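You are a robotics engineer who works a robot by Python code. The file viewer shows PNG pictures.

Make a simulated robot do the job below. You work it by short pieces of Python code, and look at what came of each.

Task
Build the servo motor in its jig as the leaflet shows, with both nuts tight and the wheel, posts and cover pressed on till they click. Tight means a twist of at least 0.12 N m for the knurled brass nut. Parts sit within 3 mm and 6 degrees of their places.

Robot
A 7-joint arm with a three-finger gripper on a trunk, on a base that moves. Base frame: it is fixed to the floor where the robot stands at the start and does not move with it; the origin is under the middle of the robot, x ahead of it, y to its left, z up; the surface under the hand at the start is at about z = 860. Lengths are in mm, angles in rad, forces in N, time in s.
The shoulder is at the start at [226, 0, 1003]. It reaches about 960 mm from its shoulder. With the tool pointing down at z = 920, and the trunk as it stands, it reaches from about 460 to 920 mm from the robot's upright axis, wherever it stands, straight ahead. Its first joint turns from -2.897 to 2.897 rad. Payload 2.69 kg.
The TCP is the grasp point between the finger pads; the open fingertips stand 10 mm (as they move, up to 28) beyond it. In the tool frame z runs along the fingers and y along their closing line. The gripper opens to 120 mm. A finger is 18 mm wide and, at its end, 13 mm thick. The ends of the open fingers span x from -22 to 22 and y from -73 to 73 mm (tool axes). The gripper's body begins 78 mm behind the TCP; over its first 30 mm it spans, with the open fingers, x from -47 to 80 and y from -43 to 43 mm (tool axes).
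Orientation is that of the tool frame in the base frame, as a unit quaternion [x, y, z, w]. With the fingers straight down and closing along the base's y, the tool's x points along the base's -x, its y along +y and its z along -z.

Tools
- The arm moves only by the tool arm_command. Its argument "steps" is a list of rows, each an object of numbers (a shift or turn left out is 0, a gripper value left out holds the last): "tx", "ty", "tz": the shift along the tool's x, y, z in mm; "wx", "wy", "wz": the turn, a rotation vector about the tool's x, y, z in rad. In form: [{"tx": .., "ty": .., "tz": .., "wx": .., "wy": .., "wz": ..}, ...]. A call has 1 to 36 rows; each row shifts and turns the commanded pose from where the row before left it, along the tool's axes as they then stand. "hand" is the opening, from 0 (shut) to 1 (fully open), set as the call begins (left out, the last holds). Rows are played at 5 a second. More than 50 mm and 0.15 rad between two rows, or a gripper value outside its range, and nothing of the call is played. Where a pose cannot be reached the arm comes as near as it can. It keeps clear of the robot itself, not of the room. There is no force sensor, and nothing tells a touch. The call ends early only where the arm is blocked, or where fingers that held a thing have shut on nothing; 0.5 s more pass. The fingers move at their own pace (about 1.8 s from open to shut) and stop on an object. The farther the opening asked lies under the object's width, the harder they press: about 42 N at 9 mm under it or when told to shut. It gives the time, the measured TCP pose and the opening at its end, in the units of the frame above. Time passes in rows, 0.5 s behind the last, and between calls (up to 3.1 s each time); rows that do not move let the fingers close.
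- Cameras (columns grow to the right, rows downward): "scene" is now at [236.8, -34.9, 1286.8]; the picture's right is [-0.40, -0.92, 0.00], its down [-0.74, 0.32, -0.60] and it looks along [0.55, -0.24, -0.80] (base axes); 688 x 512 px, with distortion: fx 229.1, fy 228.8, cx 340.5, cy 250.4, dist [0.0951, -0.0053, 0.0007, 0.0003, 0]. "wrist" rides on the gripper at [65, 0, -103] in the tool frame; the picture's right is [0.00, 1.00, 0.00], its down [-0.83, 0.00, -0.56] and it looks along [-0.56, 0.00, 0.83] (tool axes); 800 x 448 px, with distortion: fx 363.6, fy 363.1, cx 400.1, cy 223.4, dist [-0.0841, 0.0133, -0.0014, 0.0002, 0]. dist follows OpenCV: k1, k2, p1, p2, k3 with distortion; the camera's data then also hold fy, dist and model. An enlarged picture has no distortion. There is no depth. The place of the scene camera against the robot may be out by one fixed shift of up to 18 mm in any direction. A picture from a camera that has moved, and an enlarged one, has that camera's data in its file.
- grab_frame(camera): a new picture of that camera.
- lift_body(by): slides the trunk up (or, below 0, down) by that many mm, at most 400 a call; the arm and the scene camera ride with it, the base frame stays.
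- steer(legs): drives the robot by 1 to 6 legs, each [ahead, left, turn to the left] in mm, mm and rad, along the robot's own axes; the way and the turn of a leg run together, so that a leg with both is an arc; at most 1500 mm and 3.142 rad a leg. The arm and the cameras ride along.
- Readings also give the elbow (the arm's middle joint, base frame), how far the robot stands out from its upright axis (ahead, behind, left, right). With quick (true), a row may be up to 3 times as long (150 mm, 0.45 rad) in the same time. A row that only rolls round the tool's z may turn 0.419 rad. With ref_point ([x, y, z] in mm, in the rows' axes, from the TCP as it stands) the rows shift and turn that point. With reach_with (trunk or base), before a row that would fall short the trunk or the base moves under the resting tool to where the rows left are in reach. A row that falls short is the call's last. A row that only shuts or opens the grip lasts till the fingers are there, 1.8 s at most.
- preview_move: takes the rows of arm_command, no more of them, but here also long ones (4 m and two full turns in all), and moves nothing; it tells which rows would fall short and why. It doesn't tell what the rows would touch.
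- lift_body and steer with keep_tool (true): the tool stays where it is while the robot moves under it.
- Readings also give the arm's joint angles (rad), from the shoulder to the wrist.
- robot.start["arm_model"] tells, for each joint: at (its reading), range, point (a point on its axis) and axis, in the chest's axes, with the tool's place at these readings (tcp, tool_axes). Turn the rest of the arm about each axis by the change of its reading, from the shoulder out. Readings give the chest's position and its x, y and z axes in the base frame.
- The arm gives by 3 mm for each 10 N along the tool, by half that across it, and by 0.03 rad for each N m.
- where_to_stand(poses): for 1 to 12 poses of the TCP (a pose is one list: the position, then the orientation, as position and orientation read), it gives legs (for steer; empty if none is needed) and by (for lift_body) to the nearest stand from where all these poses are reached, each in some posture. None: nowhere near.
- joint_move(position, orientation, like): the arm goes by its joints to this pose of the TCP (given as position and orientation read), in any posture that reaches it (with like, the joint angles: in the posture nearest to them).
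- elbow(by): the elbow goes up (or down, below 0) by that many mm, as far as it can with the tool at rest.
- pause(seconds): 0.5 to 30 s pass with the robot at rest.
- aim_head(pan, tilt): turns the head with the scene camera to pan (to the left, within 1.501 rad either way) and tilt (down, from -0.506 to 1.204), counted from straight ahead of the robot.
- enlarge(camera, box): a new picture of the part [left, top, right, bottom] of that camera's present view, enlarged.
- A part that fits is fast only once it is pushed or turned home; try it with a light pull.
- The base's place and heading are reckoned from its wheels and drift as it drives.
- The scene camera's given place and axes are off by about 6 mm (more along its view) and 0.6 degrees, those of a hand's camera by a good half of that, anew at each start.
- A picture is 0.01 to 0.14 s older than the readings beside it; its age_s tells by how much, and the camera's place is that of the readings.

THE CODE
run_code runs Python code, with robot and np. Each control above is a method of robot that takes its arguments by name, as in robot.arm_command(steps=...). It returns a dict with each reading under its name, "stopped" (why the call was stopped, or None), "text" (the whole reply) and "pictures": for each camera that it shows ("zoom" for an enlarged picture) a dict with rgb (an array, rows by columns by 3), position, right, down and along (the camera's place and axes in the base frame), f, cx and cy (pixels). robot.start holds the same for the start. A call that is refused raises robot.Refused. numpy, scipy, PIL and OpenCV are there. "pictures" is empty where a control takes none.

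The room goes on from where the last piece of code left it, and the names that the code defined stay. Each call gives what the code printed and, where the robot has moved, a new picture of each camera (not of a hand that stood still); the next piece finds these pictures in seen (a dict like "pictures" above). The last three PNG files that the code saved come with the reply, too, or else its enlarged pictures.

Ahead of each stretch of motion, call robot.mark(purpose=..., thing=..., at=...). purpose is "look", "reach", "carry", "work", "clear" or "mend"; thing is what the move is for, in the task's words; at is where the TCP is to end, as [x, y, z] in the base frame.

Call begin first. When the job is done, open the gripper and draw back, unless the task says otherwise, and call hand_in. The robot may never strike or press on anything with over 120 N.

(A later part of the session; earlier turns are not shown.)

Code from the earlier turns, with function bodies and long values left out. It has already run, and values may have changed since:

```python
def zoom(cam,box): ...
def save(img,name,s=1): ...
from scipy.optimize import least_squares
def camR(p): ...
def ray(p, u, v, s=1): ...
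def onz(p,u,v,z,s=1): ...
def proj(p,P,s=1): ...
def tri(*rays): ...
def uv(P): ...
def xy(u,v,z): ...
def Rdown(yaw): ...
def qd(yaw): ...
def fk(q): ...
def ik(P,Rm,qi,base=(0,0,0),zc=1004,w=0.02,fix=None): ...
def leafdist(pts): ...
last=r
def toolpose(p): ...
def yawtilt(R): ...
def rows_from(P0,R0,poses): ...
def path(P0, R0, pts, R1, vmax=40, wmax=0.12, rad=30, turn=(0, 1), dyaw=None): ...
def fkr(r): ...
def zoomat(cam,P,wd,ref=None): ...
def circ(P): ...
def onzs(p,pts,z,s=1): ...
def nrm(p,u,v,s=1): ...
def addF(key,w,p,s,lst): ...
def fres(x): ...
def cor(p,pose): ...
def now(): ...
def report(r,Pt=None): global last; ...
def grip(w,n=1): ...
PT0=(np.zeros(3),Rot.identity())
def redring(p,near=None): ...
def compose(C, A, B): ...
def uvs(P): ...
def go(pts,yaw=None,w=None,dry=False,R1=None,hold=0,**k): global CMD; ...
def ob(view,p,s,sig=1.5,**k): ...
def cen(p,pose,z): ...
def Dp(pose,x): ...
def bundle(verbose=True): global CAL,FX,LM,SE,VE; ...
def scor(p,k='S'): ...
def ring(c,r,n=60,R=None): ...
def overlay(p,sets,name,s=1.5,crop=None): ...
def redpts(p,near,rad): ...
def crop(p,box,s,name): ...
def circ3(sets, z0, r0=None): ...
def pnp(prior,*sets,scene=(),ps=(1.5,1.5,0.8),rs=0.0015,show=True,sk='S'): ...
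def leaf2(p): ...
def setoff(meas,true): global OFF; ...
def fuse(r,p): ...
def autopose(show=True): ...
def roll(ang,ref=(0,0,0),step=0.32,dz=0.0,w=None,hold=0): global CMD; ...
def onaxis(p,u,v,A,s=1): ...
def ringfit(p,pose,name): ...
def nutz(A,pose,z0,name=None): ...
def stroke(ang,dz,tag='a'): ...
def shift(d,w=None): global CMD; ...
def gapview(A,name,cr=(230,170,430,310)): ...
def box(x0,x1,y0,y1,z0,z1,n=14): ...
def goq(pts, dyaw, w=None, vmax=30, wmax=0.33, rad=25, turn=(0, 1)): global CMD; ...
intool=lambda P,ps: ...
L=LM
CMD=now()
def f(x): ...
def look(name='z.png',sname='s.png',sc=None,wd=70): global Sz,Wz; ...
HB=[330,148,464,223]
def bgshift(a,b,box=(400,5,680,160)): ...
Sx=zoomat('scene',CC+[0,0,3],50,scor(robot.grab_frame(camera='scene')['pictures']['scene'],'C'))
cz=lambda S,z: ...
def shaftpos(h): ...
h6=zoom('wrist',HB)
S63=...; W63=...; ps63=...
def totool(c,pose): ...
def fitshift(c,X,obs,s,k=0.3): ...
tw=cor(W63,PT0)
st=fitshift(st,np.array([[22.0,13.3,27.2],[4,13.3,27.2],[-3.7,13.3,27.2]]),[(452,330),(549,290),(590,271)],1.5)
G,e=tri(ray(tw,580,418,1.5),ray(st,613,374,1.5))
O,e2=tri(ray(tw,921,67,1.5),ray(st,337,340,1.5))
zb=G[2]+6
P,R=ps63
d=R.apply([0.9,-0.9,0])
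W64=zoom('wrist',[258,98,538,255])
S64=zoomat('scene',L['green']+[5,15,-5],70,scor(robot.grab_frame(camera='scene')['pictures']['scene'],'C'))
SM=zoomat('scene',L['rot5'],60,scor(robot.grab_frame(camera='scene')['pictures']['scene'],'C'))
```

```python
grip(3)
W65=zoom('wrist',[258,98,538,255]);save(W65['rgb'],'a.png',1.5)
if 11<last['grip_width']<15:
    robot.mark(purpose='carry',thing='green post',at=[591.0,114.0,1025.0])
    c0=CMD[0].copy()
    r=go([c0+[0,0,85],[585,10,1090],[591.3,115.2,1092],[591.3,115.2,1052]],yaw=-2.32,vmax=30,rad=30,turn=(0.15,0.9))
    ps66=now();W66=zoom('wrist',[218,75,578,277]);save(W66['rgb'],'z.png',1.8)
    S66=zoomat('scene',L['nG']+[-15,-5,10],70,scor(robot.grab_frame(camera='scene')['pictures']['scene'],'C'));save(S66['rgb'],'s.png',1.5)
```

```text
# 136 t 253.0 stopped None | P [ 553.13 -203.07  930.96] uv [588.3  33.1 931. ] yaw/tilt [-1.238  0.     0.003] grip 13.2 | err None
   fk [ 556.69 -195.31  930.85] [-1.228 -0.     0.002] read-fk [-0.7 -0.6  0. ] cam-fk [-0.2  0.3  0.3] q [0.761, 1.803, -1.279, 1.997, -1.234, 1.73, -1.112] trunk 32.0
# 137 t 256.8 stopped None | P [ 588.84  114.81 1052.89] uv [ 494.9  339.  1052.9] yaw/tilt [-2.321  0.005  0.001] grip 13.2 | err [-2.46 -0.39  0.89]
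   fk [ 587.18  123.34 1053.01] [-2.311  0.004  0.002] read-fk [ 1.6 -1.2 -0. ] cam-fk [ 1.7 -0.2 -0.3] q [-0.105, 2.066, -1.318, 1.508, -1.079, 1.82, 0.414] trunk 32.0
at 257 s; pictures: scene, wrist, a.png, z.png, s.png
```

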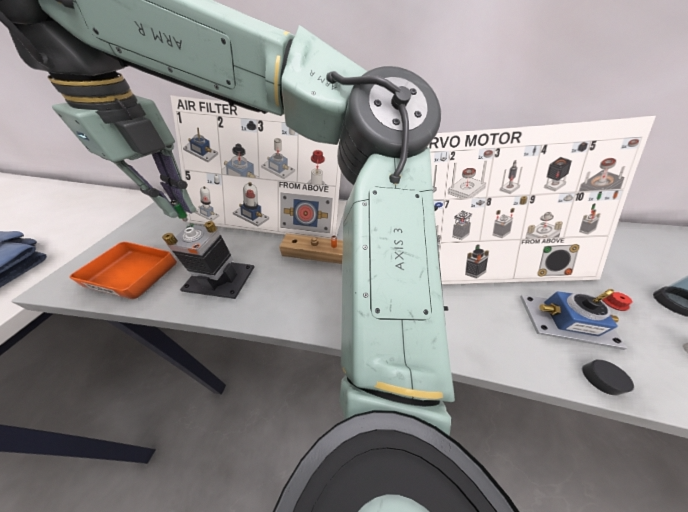

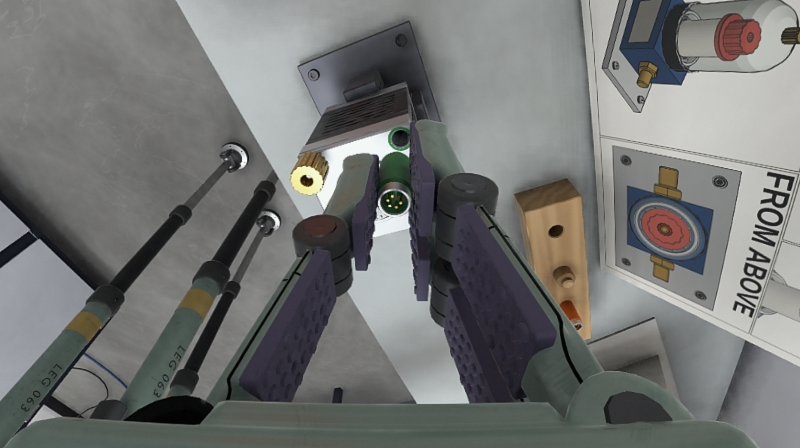

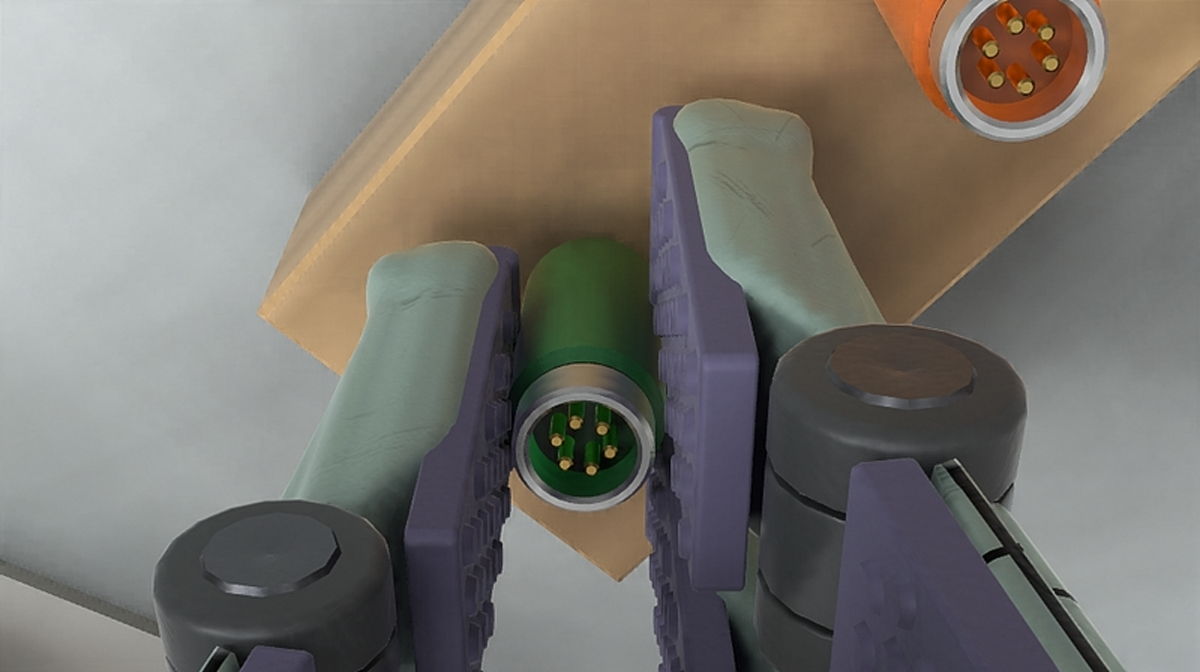

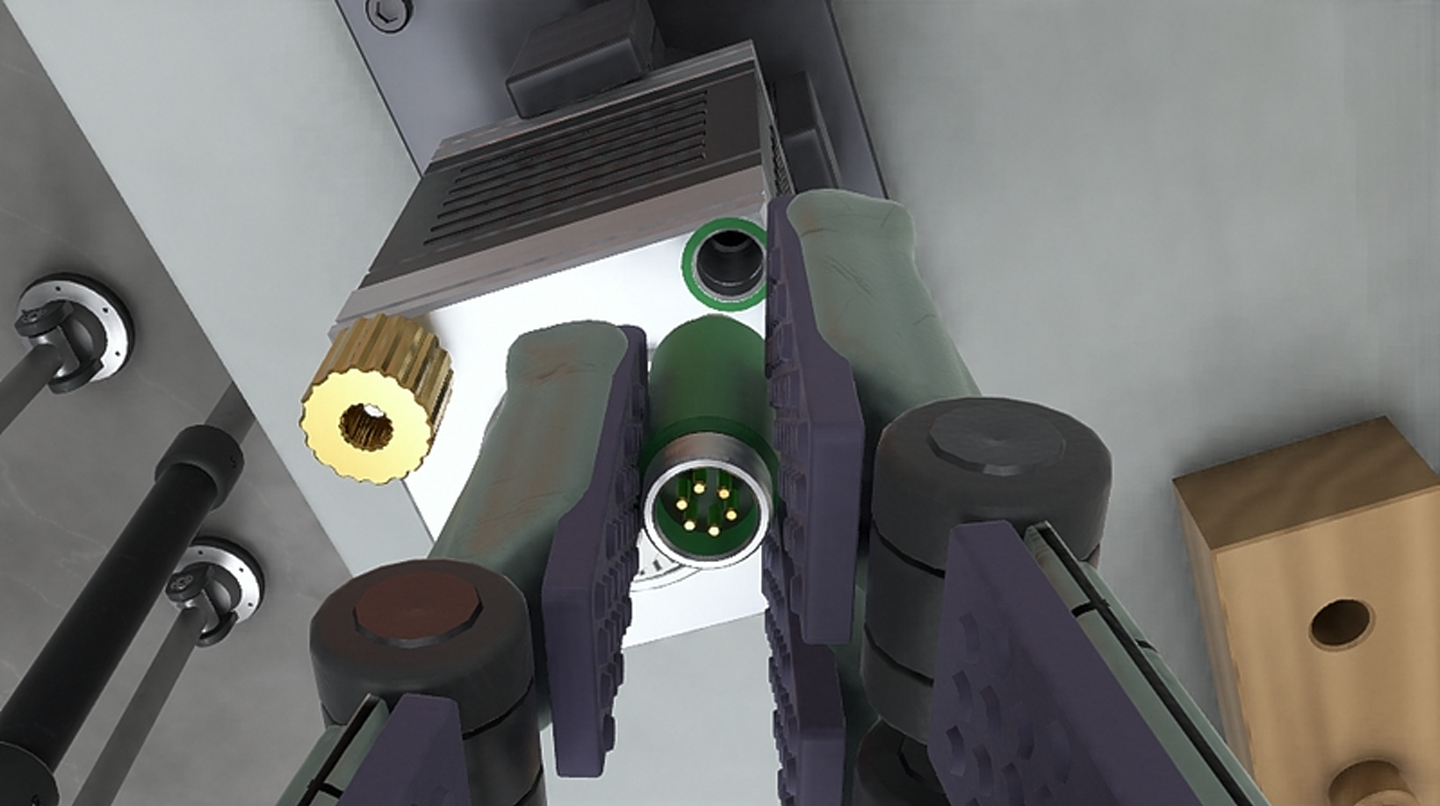

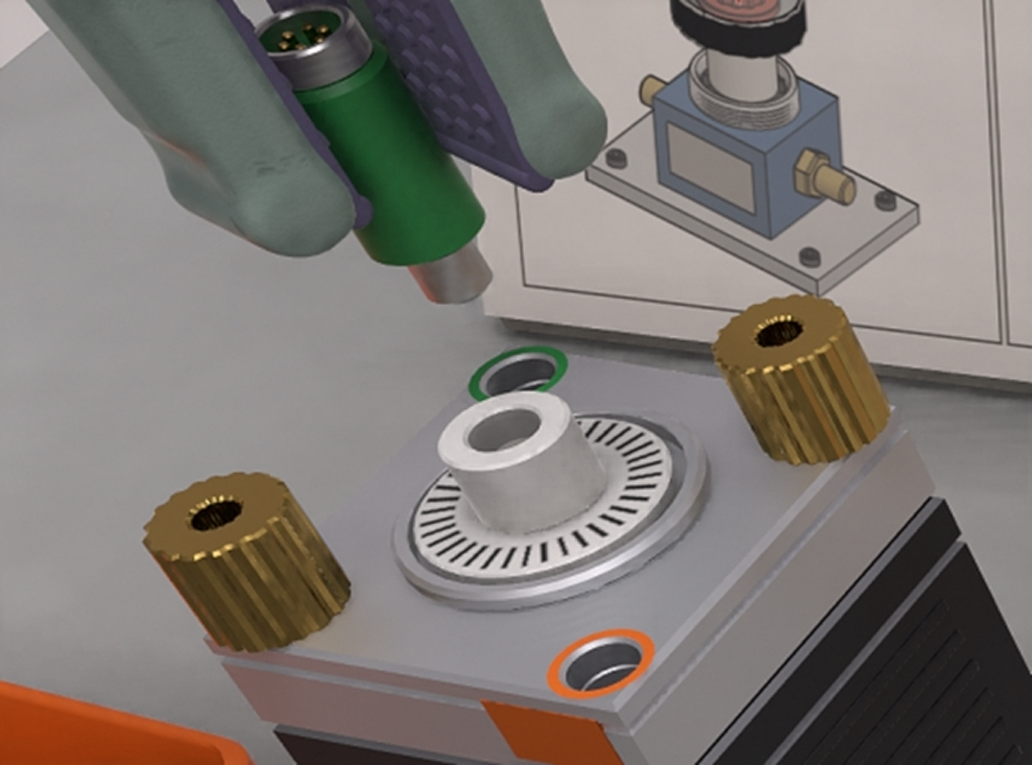

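```python
PB=[308,120,488,221]
Wp=zoom('wrist',PB);tw=crop(cor(Wp,PT0),[280,0,520,448],2.2,'a.png')
Sp=zoomat('scene',L['nG']+[0,0,27],56,scor(robot.grab_frame(camera='scene')['pictures']['scene'],'C'));sp=crop(scor(Sp,'C'),[150,40,520,450],2.4,'b.png')
```

```text
at 257 s; pictures: a.png, b.png
```

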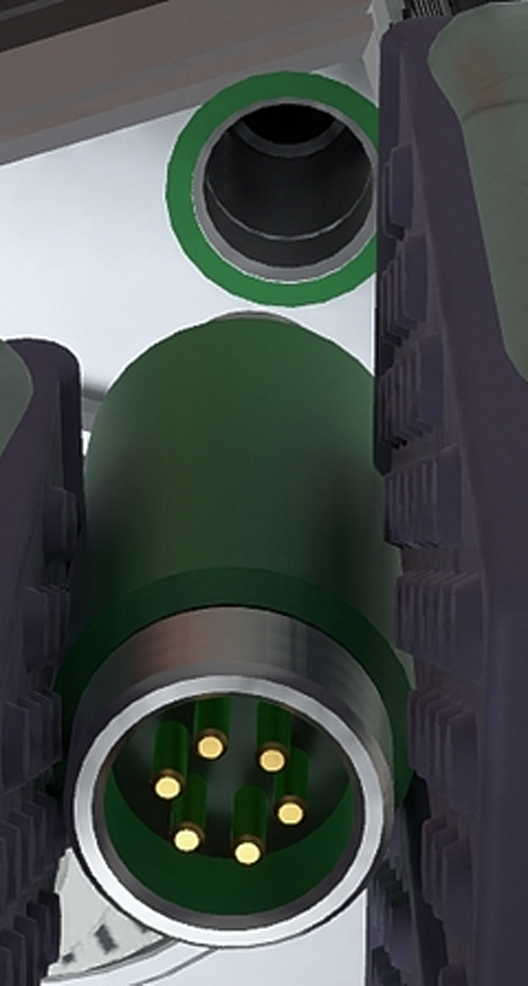

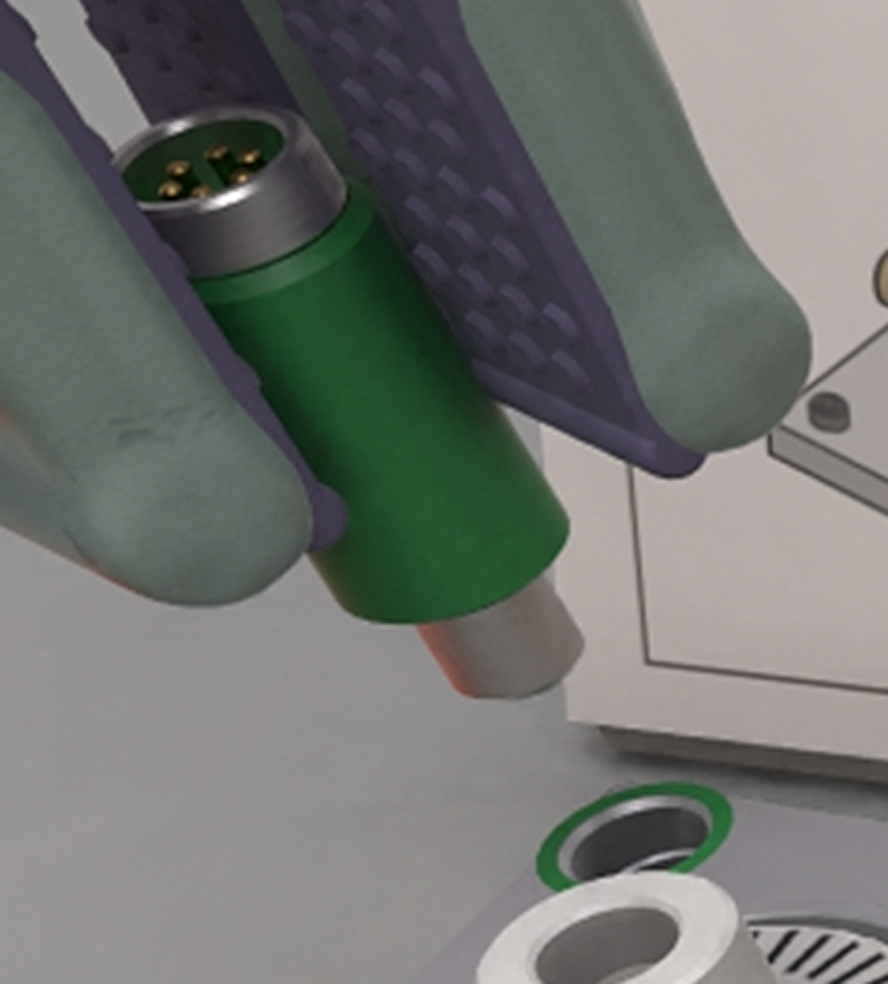

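```python
def postfit(pose,wobs,sobs,extra=(),top0=(0,0.6,6.5),hole0=(0,2,64)):
    # wobs/sobs: lists of (cam,scale,kind,points); all in the tool frame
    def parts(x):
        T=x[3:6];ax=np.array([x[6],x[7],1.0]);return dict(top=(T,x[11]),foot=(T+ax*x[12],x[13]),ring=(x[8:11],x[14]),pin=(T+ax*x[15],x[16]))
    def f(x):
        pr=parts(x);e=[]
        for obs,sh,sg in((wobs,np.zeros(3),0.06),(sobs,x[:3],0.1)):
            for c,s,kind,pts in obs:
                for u,v in pts:
                    o,d=ray(c,u,v,s);o=o+sh
                    if kind[0]=='x': X=x[17+3*int(kind[1]):20+3*int(kind[1])];e+=list(np.cross(X-o,d)/0.15)
                    elif kind[-1]=='C': e+=list(np.cross(pr[kind[:-1]][0]-o,d)/sg)
                    else: C,r=pr[kind];Q=o+d*(C[2]-o[2])/d[2];e.append((np.linalg.norm((Q-C)[:2])-r)/sg/1.3)
        for i,dv in enumerate(extra): e+=list((x[17+3*i:20+3*i]-x[8:11]-pose[1].inv().apply(dv))/0.5)
        e+=list(x[:3]/3)+[(x[3]+x[6]*(19-x[5])+0.1)/0.3,(x[13]-7)/0.05,(x[12]-30)/0.3,(x[16]-4)/0.2,(x[15]-38)/2,x[6]/0.03,x[7]/0.03]
        return np.array(e)
    x0=np.r_[0,0,0,top0,0,0,hole0,5.7,30,7,6.1,38,4]
    for dv in extra: x0=np.r_[x0,np.array(hole0)+pose[1].inv().apply(dv)]
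    s=least_squares(f,x0,x_scale='jac',loss='soft_l1',f_scale=2);pr=parts(s.x)
    print('shift',s.x[:3].round(2),'tilt',s.x[6:8].round(3),'maxres',np.abs(s.fun).max().round(1))
    for k,(C,r) in pr.items(): print('  ',k,C.round(2),round(r,2))
    return pr
ts=totool(sp,ps66);ts2=totool(scor(S66,'C'),ps66)
wo=[(tw,1,'top',[(73,812),(384,812),(229,678),(229,946)]),(tw,1,'foot',[(88,450),(120,385),(180,334),(250,318),(320,335),(372,377)]),(tw,1,'ring',[(166,190),(290,71),(288,307),(203,105),(200,271),(372,102),(372,274)]),(tw,1,'pin',[(252,311),(215,321),(293,322)]),(cor(W66,PT0),1.8,'x0',[(367,426)])]
so=[(ts,1,'topC',[(207,159)]),(ts,1,'foot',[(352,614),(400,624),(470,612),(530,582),(569,530)]),(ts,1,'ringC',[(635,839)]),(ts,1,'pin',[(465,694),(510,694),(555,676),(584,645)]),(ts2,1.5,'x0',[(217,515)])]
prG=postfit(ps66,wo,so,extra=[np.array([550.2,132.6,1004.7])-L['nG']])
print(L['nG'],L['nO'],'hole - pin',(prG['ring'][0]-prG['pin'][0]).round(2),ps66[1].apply(prG['ring'][0]-prG['pin'][0]).round(2))
```

```text
shift [ 1.85 -0.31  0.09] tilt [-0.018  0.014] maxres 2.6
   top [-0.24  0.34  6.81] 5.63
   foot [-0.79  0.75 36.81] 6.96
   ring [ 1.95  2.54 62.78] 6.02
   pin [-0.94  0.87 45.07] 4.01
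[591.633 113.471 989.001] [530.844  92.174 988.99 ] hole - pin [ 2.89  1.67 17.71] [  3.27   0.99 -17.69]
at 257 s; pictures: none, as the robot has not moved
```

```python
go([CMD[0]+[3.1,1.0,-5],CMD[0]+[3.1,1.0,-13.5]],vmax=5,rad=2)
ps67=now();W67=zoom('wrist',[218,75,578,277]);save(W67['rgb'],'z.png',1.8)
Sp2=zoomat('scene',L['nG']+[0,0,27],56,scor(robot.grab_frame(camera='scene')['pictures']['scene'],'C'));sp2=crop(scor(Sp2,'C'),[150,40,520,450],2.4,'b.png')
```

```text
# 138 t 257.9 stopped None | P [ 593.25  115.93 1039.22] uv [ 498.6  341.8 1039.2] yaw/tilt [-2.321  0.004 -0.001] grip 13.2 | err [-1.15 -0.27  0.72]
   fk [ 591.04  123.89 1039.89] [-2.311  0.003 -0.001] read-fk [ 2.1  0.4 -0.5] cam-fk [ 2.9  0.  -1.5] q [-0.106, 2.049, -1.335, 1.52, -1.094, 1.803, 0.414] trunk 32.0
at 258 s; pictures: scene, wrist, z.png, b.png
```

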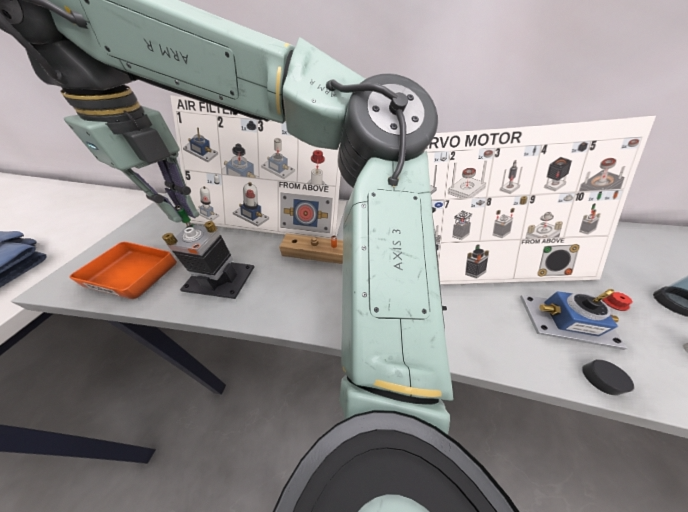

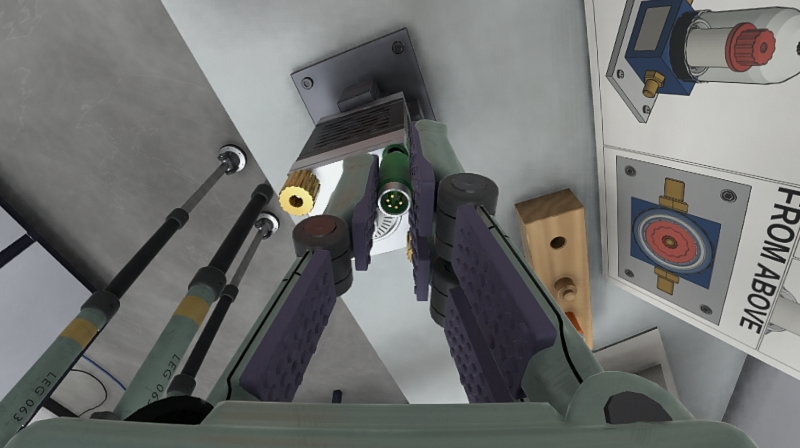

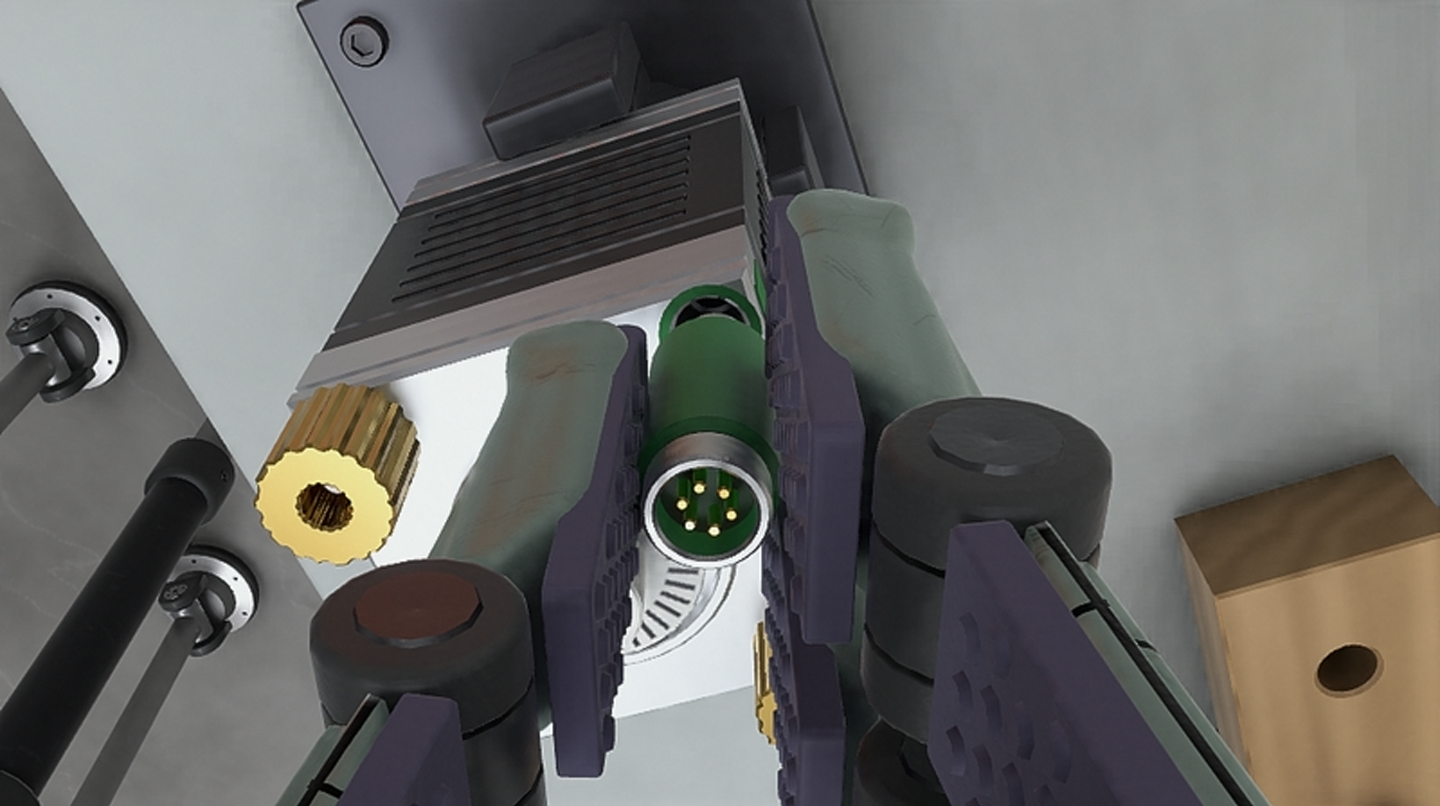

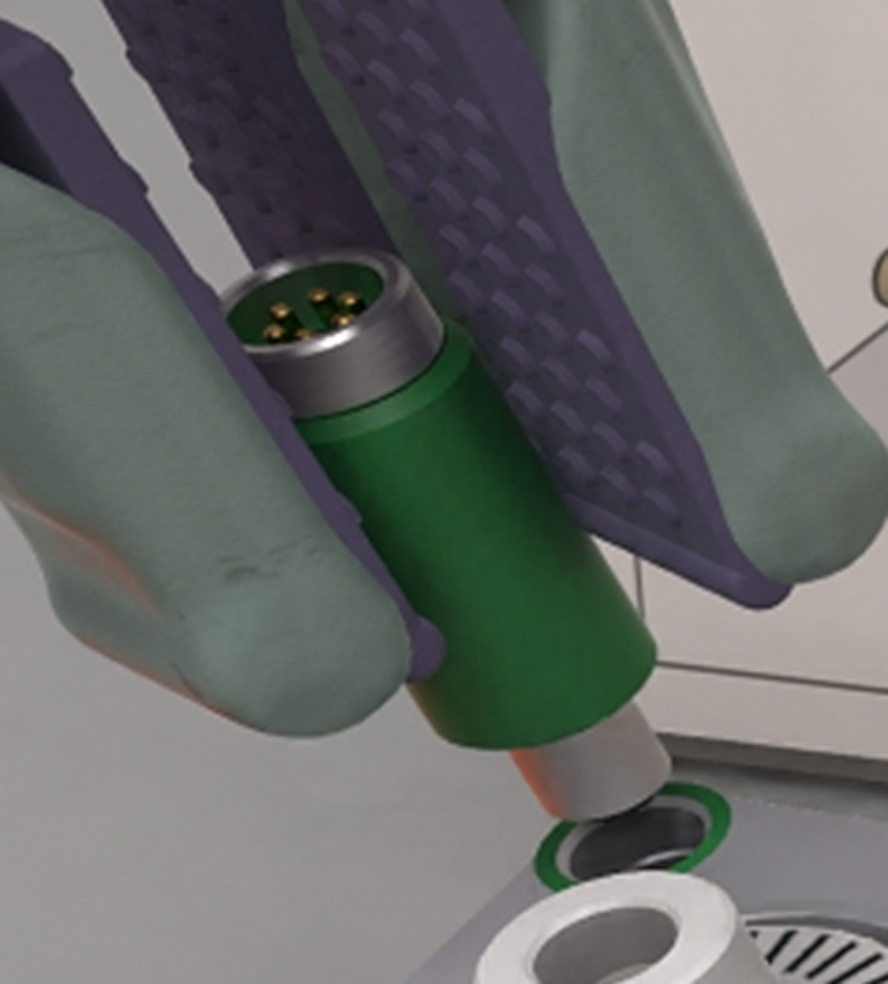

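```python
t7=cor(W67,PT0);ts=totool(sp2,ps67)
wo2=[wo[0],wo[1],wo[3],(t7,1.8,'ring',[(659,331),(668,305),(688,289),(712,284),(737,290),(755,306),(763,328)]),(t7,1.8,'x0',[(324,507)])]
so2=[(ts,1,'topC',[(310,301)]),(ts,1,'foot',[(450,740),(497,750),(565,738),(620,709),(657,657)]),(ts,1,'ringC',[(633,838)]),(ts,1,'pin',[(556,816),(600,816),(644,798),(671,767)])]
prG2=postfit(ps67,wo2,so2,extra=[np.array([550.2,132.6,1004.7])-L['nG']],hole0=(0,1,49))
dG=ps67[1].apply(prG2['ring'][0]-prG2['pin'][0]);print(dG.round(2))
```

```text
shift [ 1.54 -0.32  0.06] tilt [-0.02   0.013] maxres 2.7
   top [-0.1   0.36  6.57] 5.62
   foot [-0.72  0.74 36.7 ] 6.94
   ring [-1.19  0.29 49.49] 6.04
   pin [-0.88  0.84 44.94] 4.01
[-0.59  0.15 -4.56]
at 258 s; pictures: none, as the robot has not moved
```

```python
cG=CMD[0].copy()
go([cG+[-0.5,0.15,-2],cG+[-0.5,0.15,-14.0]],vmax=3.5,rad=1)
def lookG():
    global psx,Wx,Sx
    psx=now();Wx=zoom('wrist',[218,75,578,277]);save(Wx['rgb'],'z.png',1.8)
    Sx=zoomat('scene',L['nG']+[0,0,27],56,scor(robot.grab_frame(camera='scene')['pictures']['scene'],'C'));crop(scor(Sx,'C'),[150,40,520,450],2.4,'b.png')
    print('flex',bgshift(Sp2,Sx,(580,100,685,320)))
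lookG();W68,S68,ps68=Wx,Sx,psx
```

```text
# 139 t 259.4 stopped None | P [ 592.85  116.23 1027.69] uv [ 498.1  341.9 1027.7] yaw/tilt [-2.321  0.002 -0.   ] grip 13.2 | err [-1.05 -0.12  3.19]
   fk [ 591.22  124.31 1027.72] [-2.311  0.001 -0.001] read-fk [1.1 0.1 0.9] cam-fk [ 2.1 -0.  -1. ] q [-0.103, 2.033, -1.347, 1.541, -1.105, 1.785, 0.421] trunk 32.0
flex [0.11 0.83]
at 260 s; pictures: scene, wrist, z.png, b.png
```

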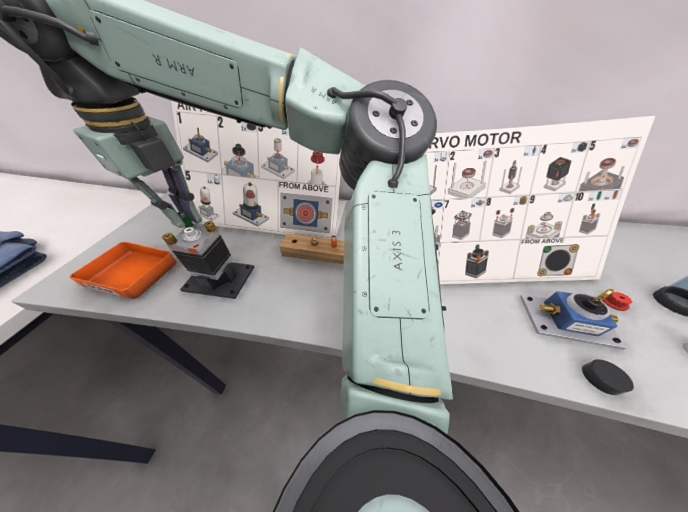

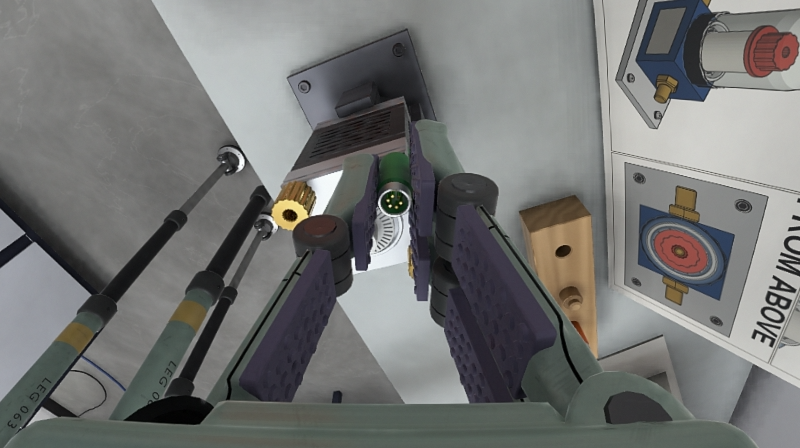

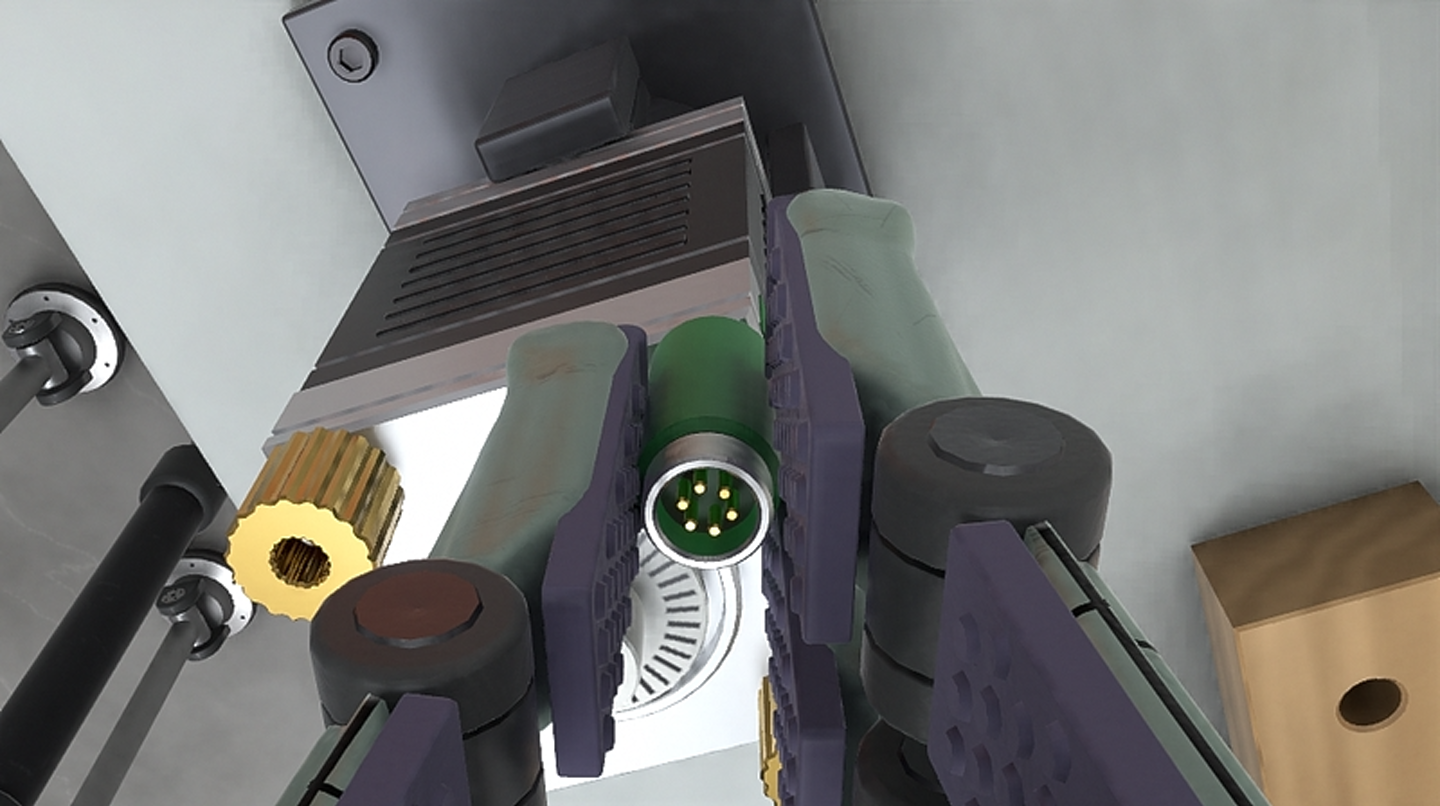

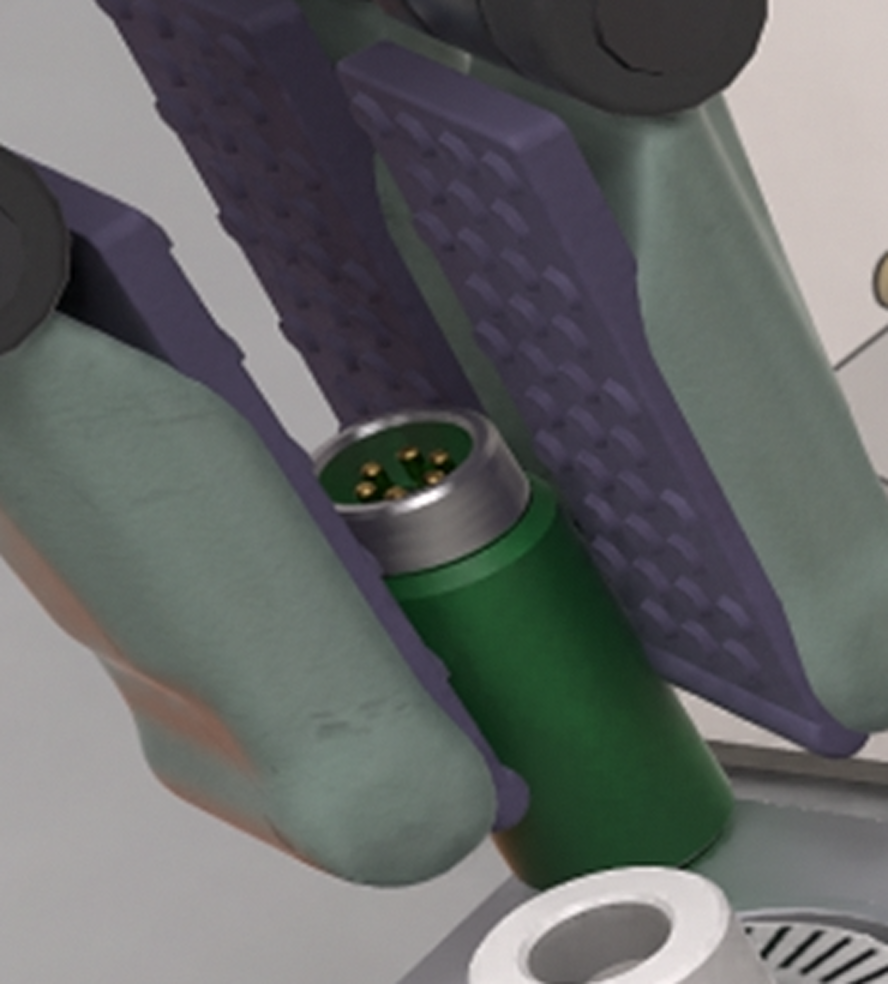

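```python
Sj=zoomat('scene',[561,103,905],110,scor(robot.grab_frame(camera='scene')['pictures']['scene'],'C'))
im=(255*(Sj['rgb']/255.0)**0.6).astype(np.uint8);save(im,'a.png',1.6)
n7=onz(cor(W67,PT0),324,507,49.49-15.7,1.8)
for z in (21,21.5,22,22.5): print(z+15.7,(onz(cor(W68,PT0),300,561,z,1.8)-n7).round(2))
```

```text
36.7 [  1.02   0.72 -12.79]
37.2 [  0.7    0.54 -12.29]
37.7 [  0.38   0.36 -11.79]
38.2 [  0.06   0.17 -11.29]
at 260 s; pictures: a.png
```

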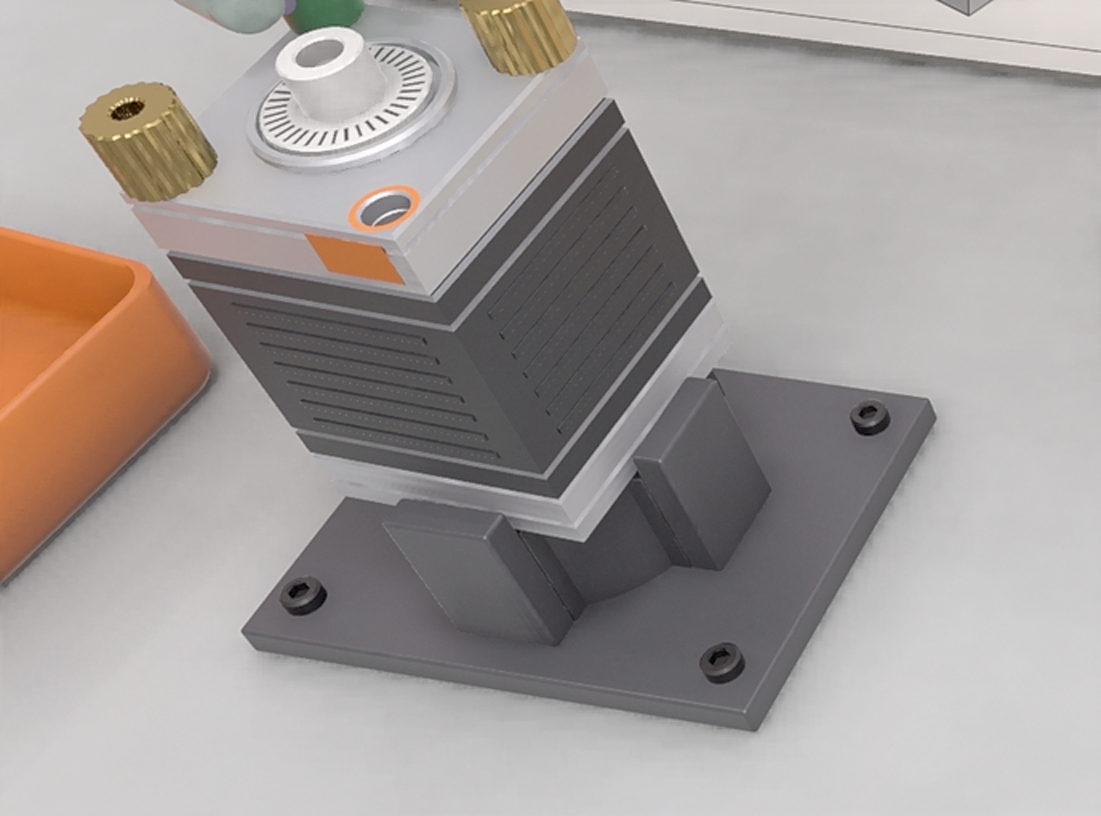

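```python
robot.mark(purpose='work',thing='green post',at=[592.0,115.0,1026.0])
go(CMD[0]+[0.2,0,-8.5],vmax=3)
lookG();W69,S69,ps69=Wx,Sx,psx
```

```text
# 140 t 260.5 stopped None | P [ 592.29  115.76 1027.81] uv [ 497.7  341.3 1027.8] yaw/tilt [-2.323  0.007  0.002] grip 13.2 | err [-1.81 -0.59 11.81]
   fk [ 592.09  123.44 1028.24] [-2.312  0.006  0.002] read-fk [-1.2  0.4 -0.7] cam-fk [ 0.1  0.9 -0.5] q [-0.099, 2.032, -1.347, 1.548, -1.108, 1.778, 0.424] trunk 32.0
flex [1.4  3.63]
at 261 s; pictures: scene, wrist, z.png, b.png
```

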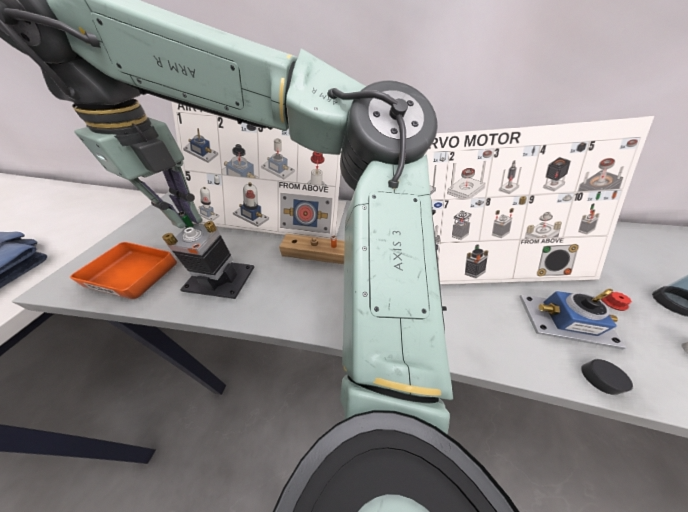

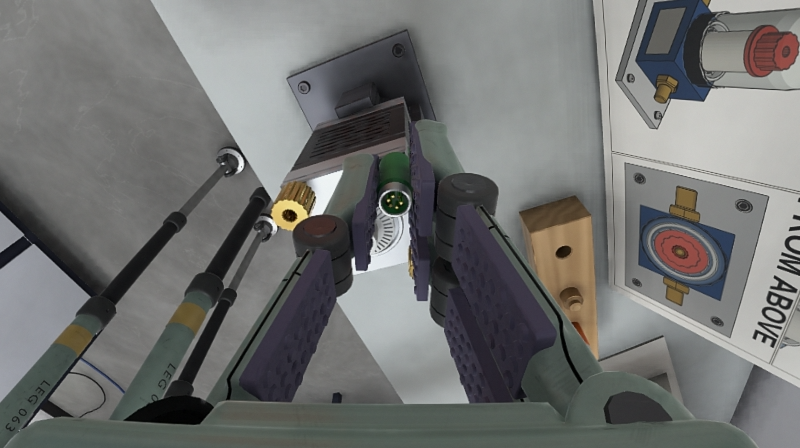

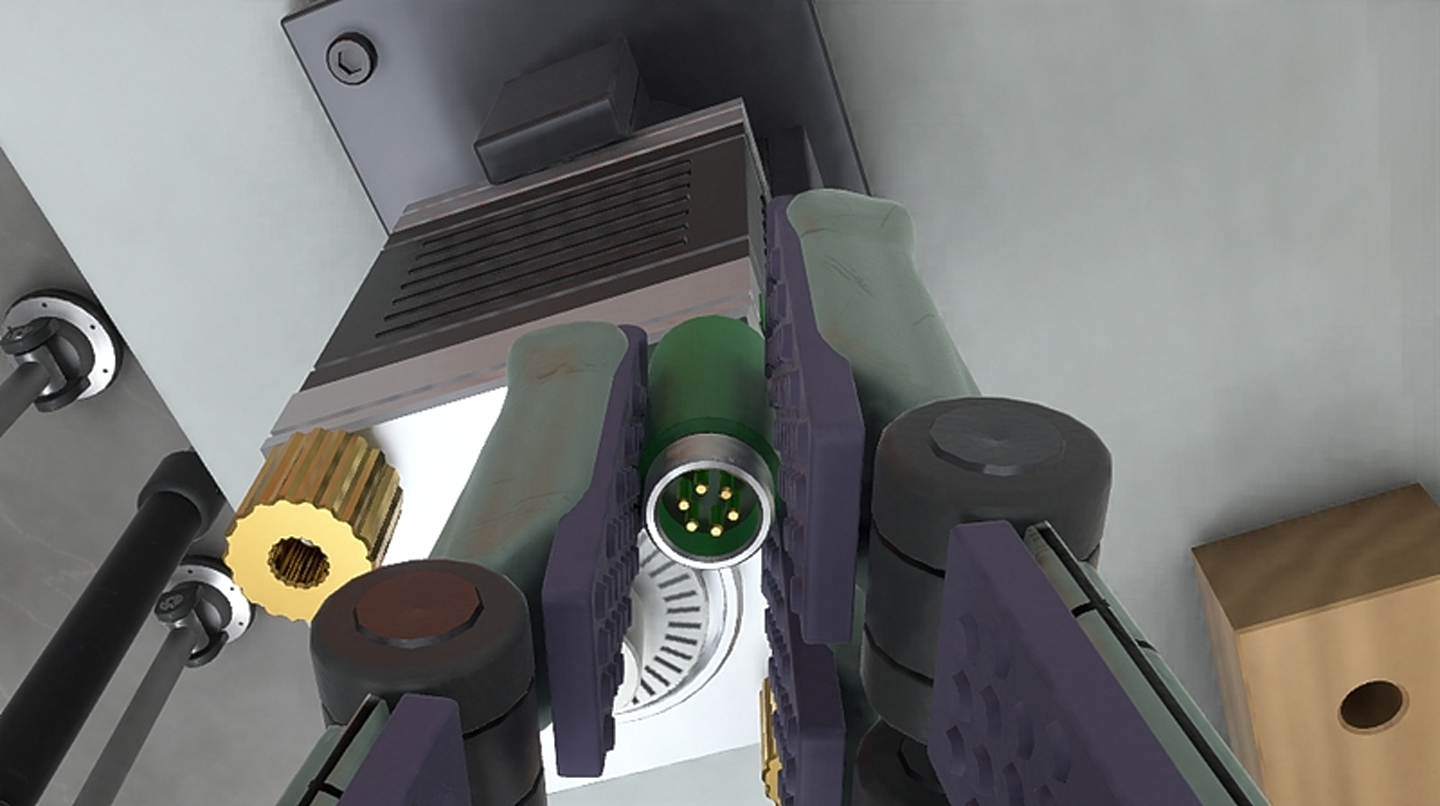

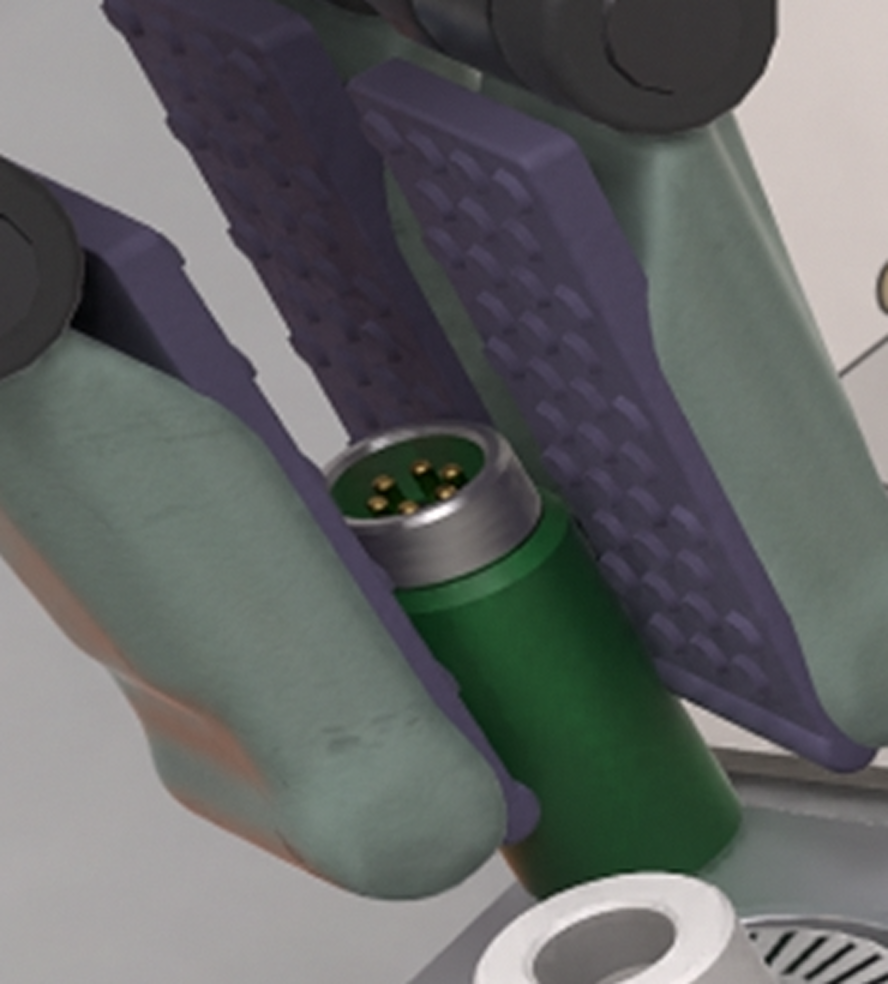

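```python
go([CMD[0]+[-0.2,0,9],CMD[0]+[-0.2,0,11.7]],vmax=3,rad=1)
lookG();W70,S70,ps70=Wx,Sx,psx
print('nut in wrist',bgshift(W69,W70,(130,250,200,330)),'post',bgshift(W69,W70,(365,250,425,310)),' | before press: nut',bgshift(W68,W69,(130,250,200,330)),'post',bgshift(W68,W69,(365,250,425,310)))
save(np.hstack([s['rgb'][340:430,380:480] for s in (S68,S69,S70)]),'a.png',5)
```

```text
# 141 t 262.0 stopped None | P [ 592.79  115.72 1027.1 ] uv [ 498.2  341.4 1027.1] yaw/tilt [-2.321  0.003  0.001] grip 13.2 | err [-1.11 -0.63 -0.6 ]
   fk [ 592.91  123.38 1026.95] [-2.31   0.002 -0.   ] read-fk [-1.7  0.5  0.5] cam-fk [-0.3  0.8 -0.1] q [-0.099, 2.035, -1.346, 1.546, -1.103, 1.782, 0.422] trunk 32.0
flex [-0.49 -0.57]
nut in wrist [-0.29 -0.03] post [0.43 0.41]  | before press: nut [-0.6   0.21] post [0.79 0.3 ]
at 262 s; pictures: scene, wrist, z.png, b.png, a.png
```

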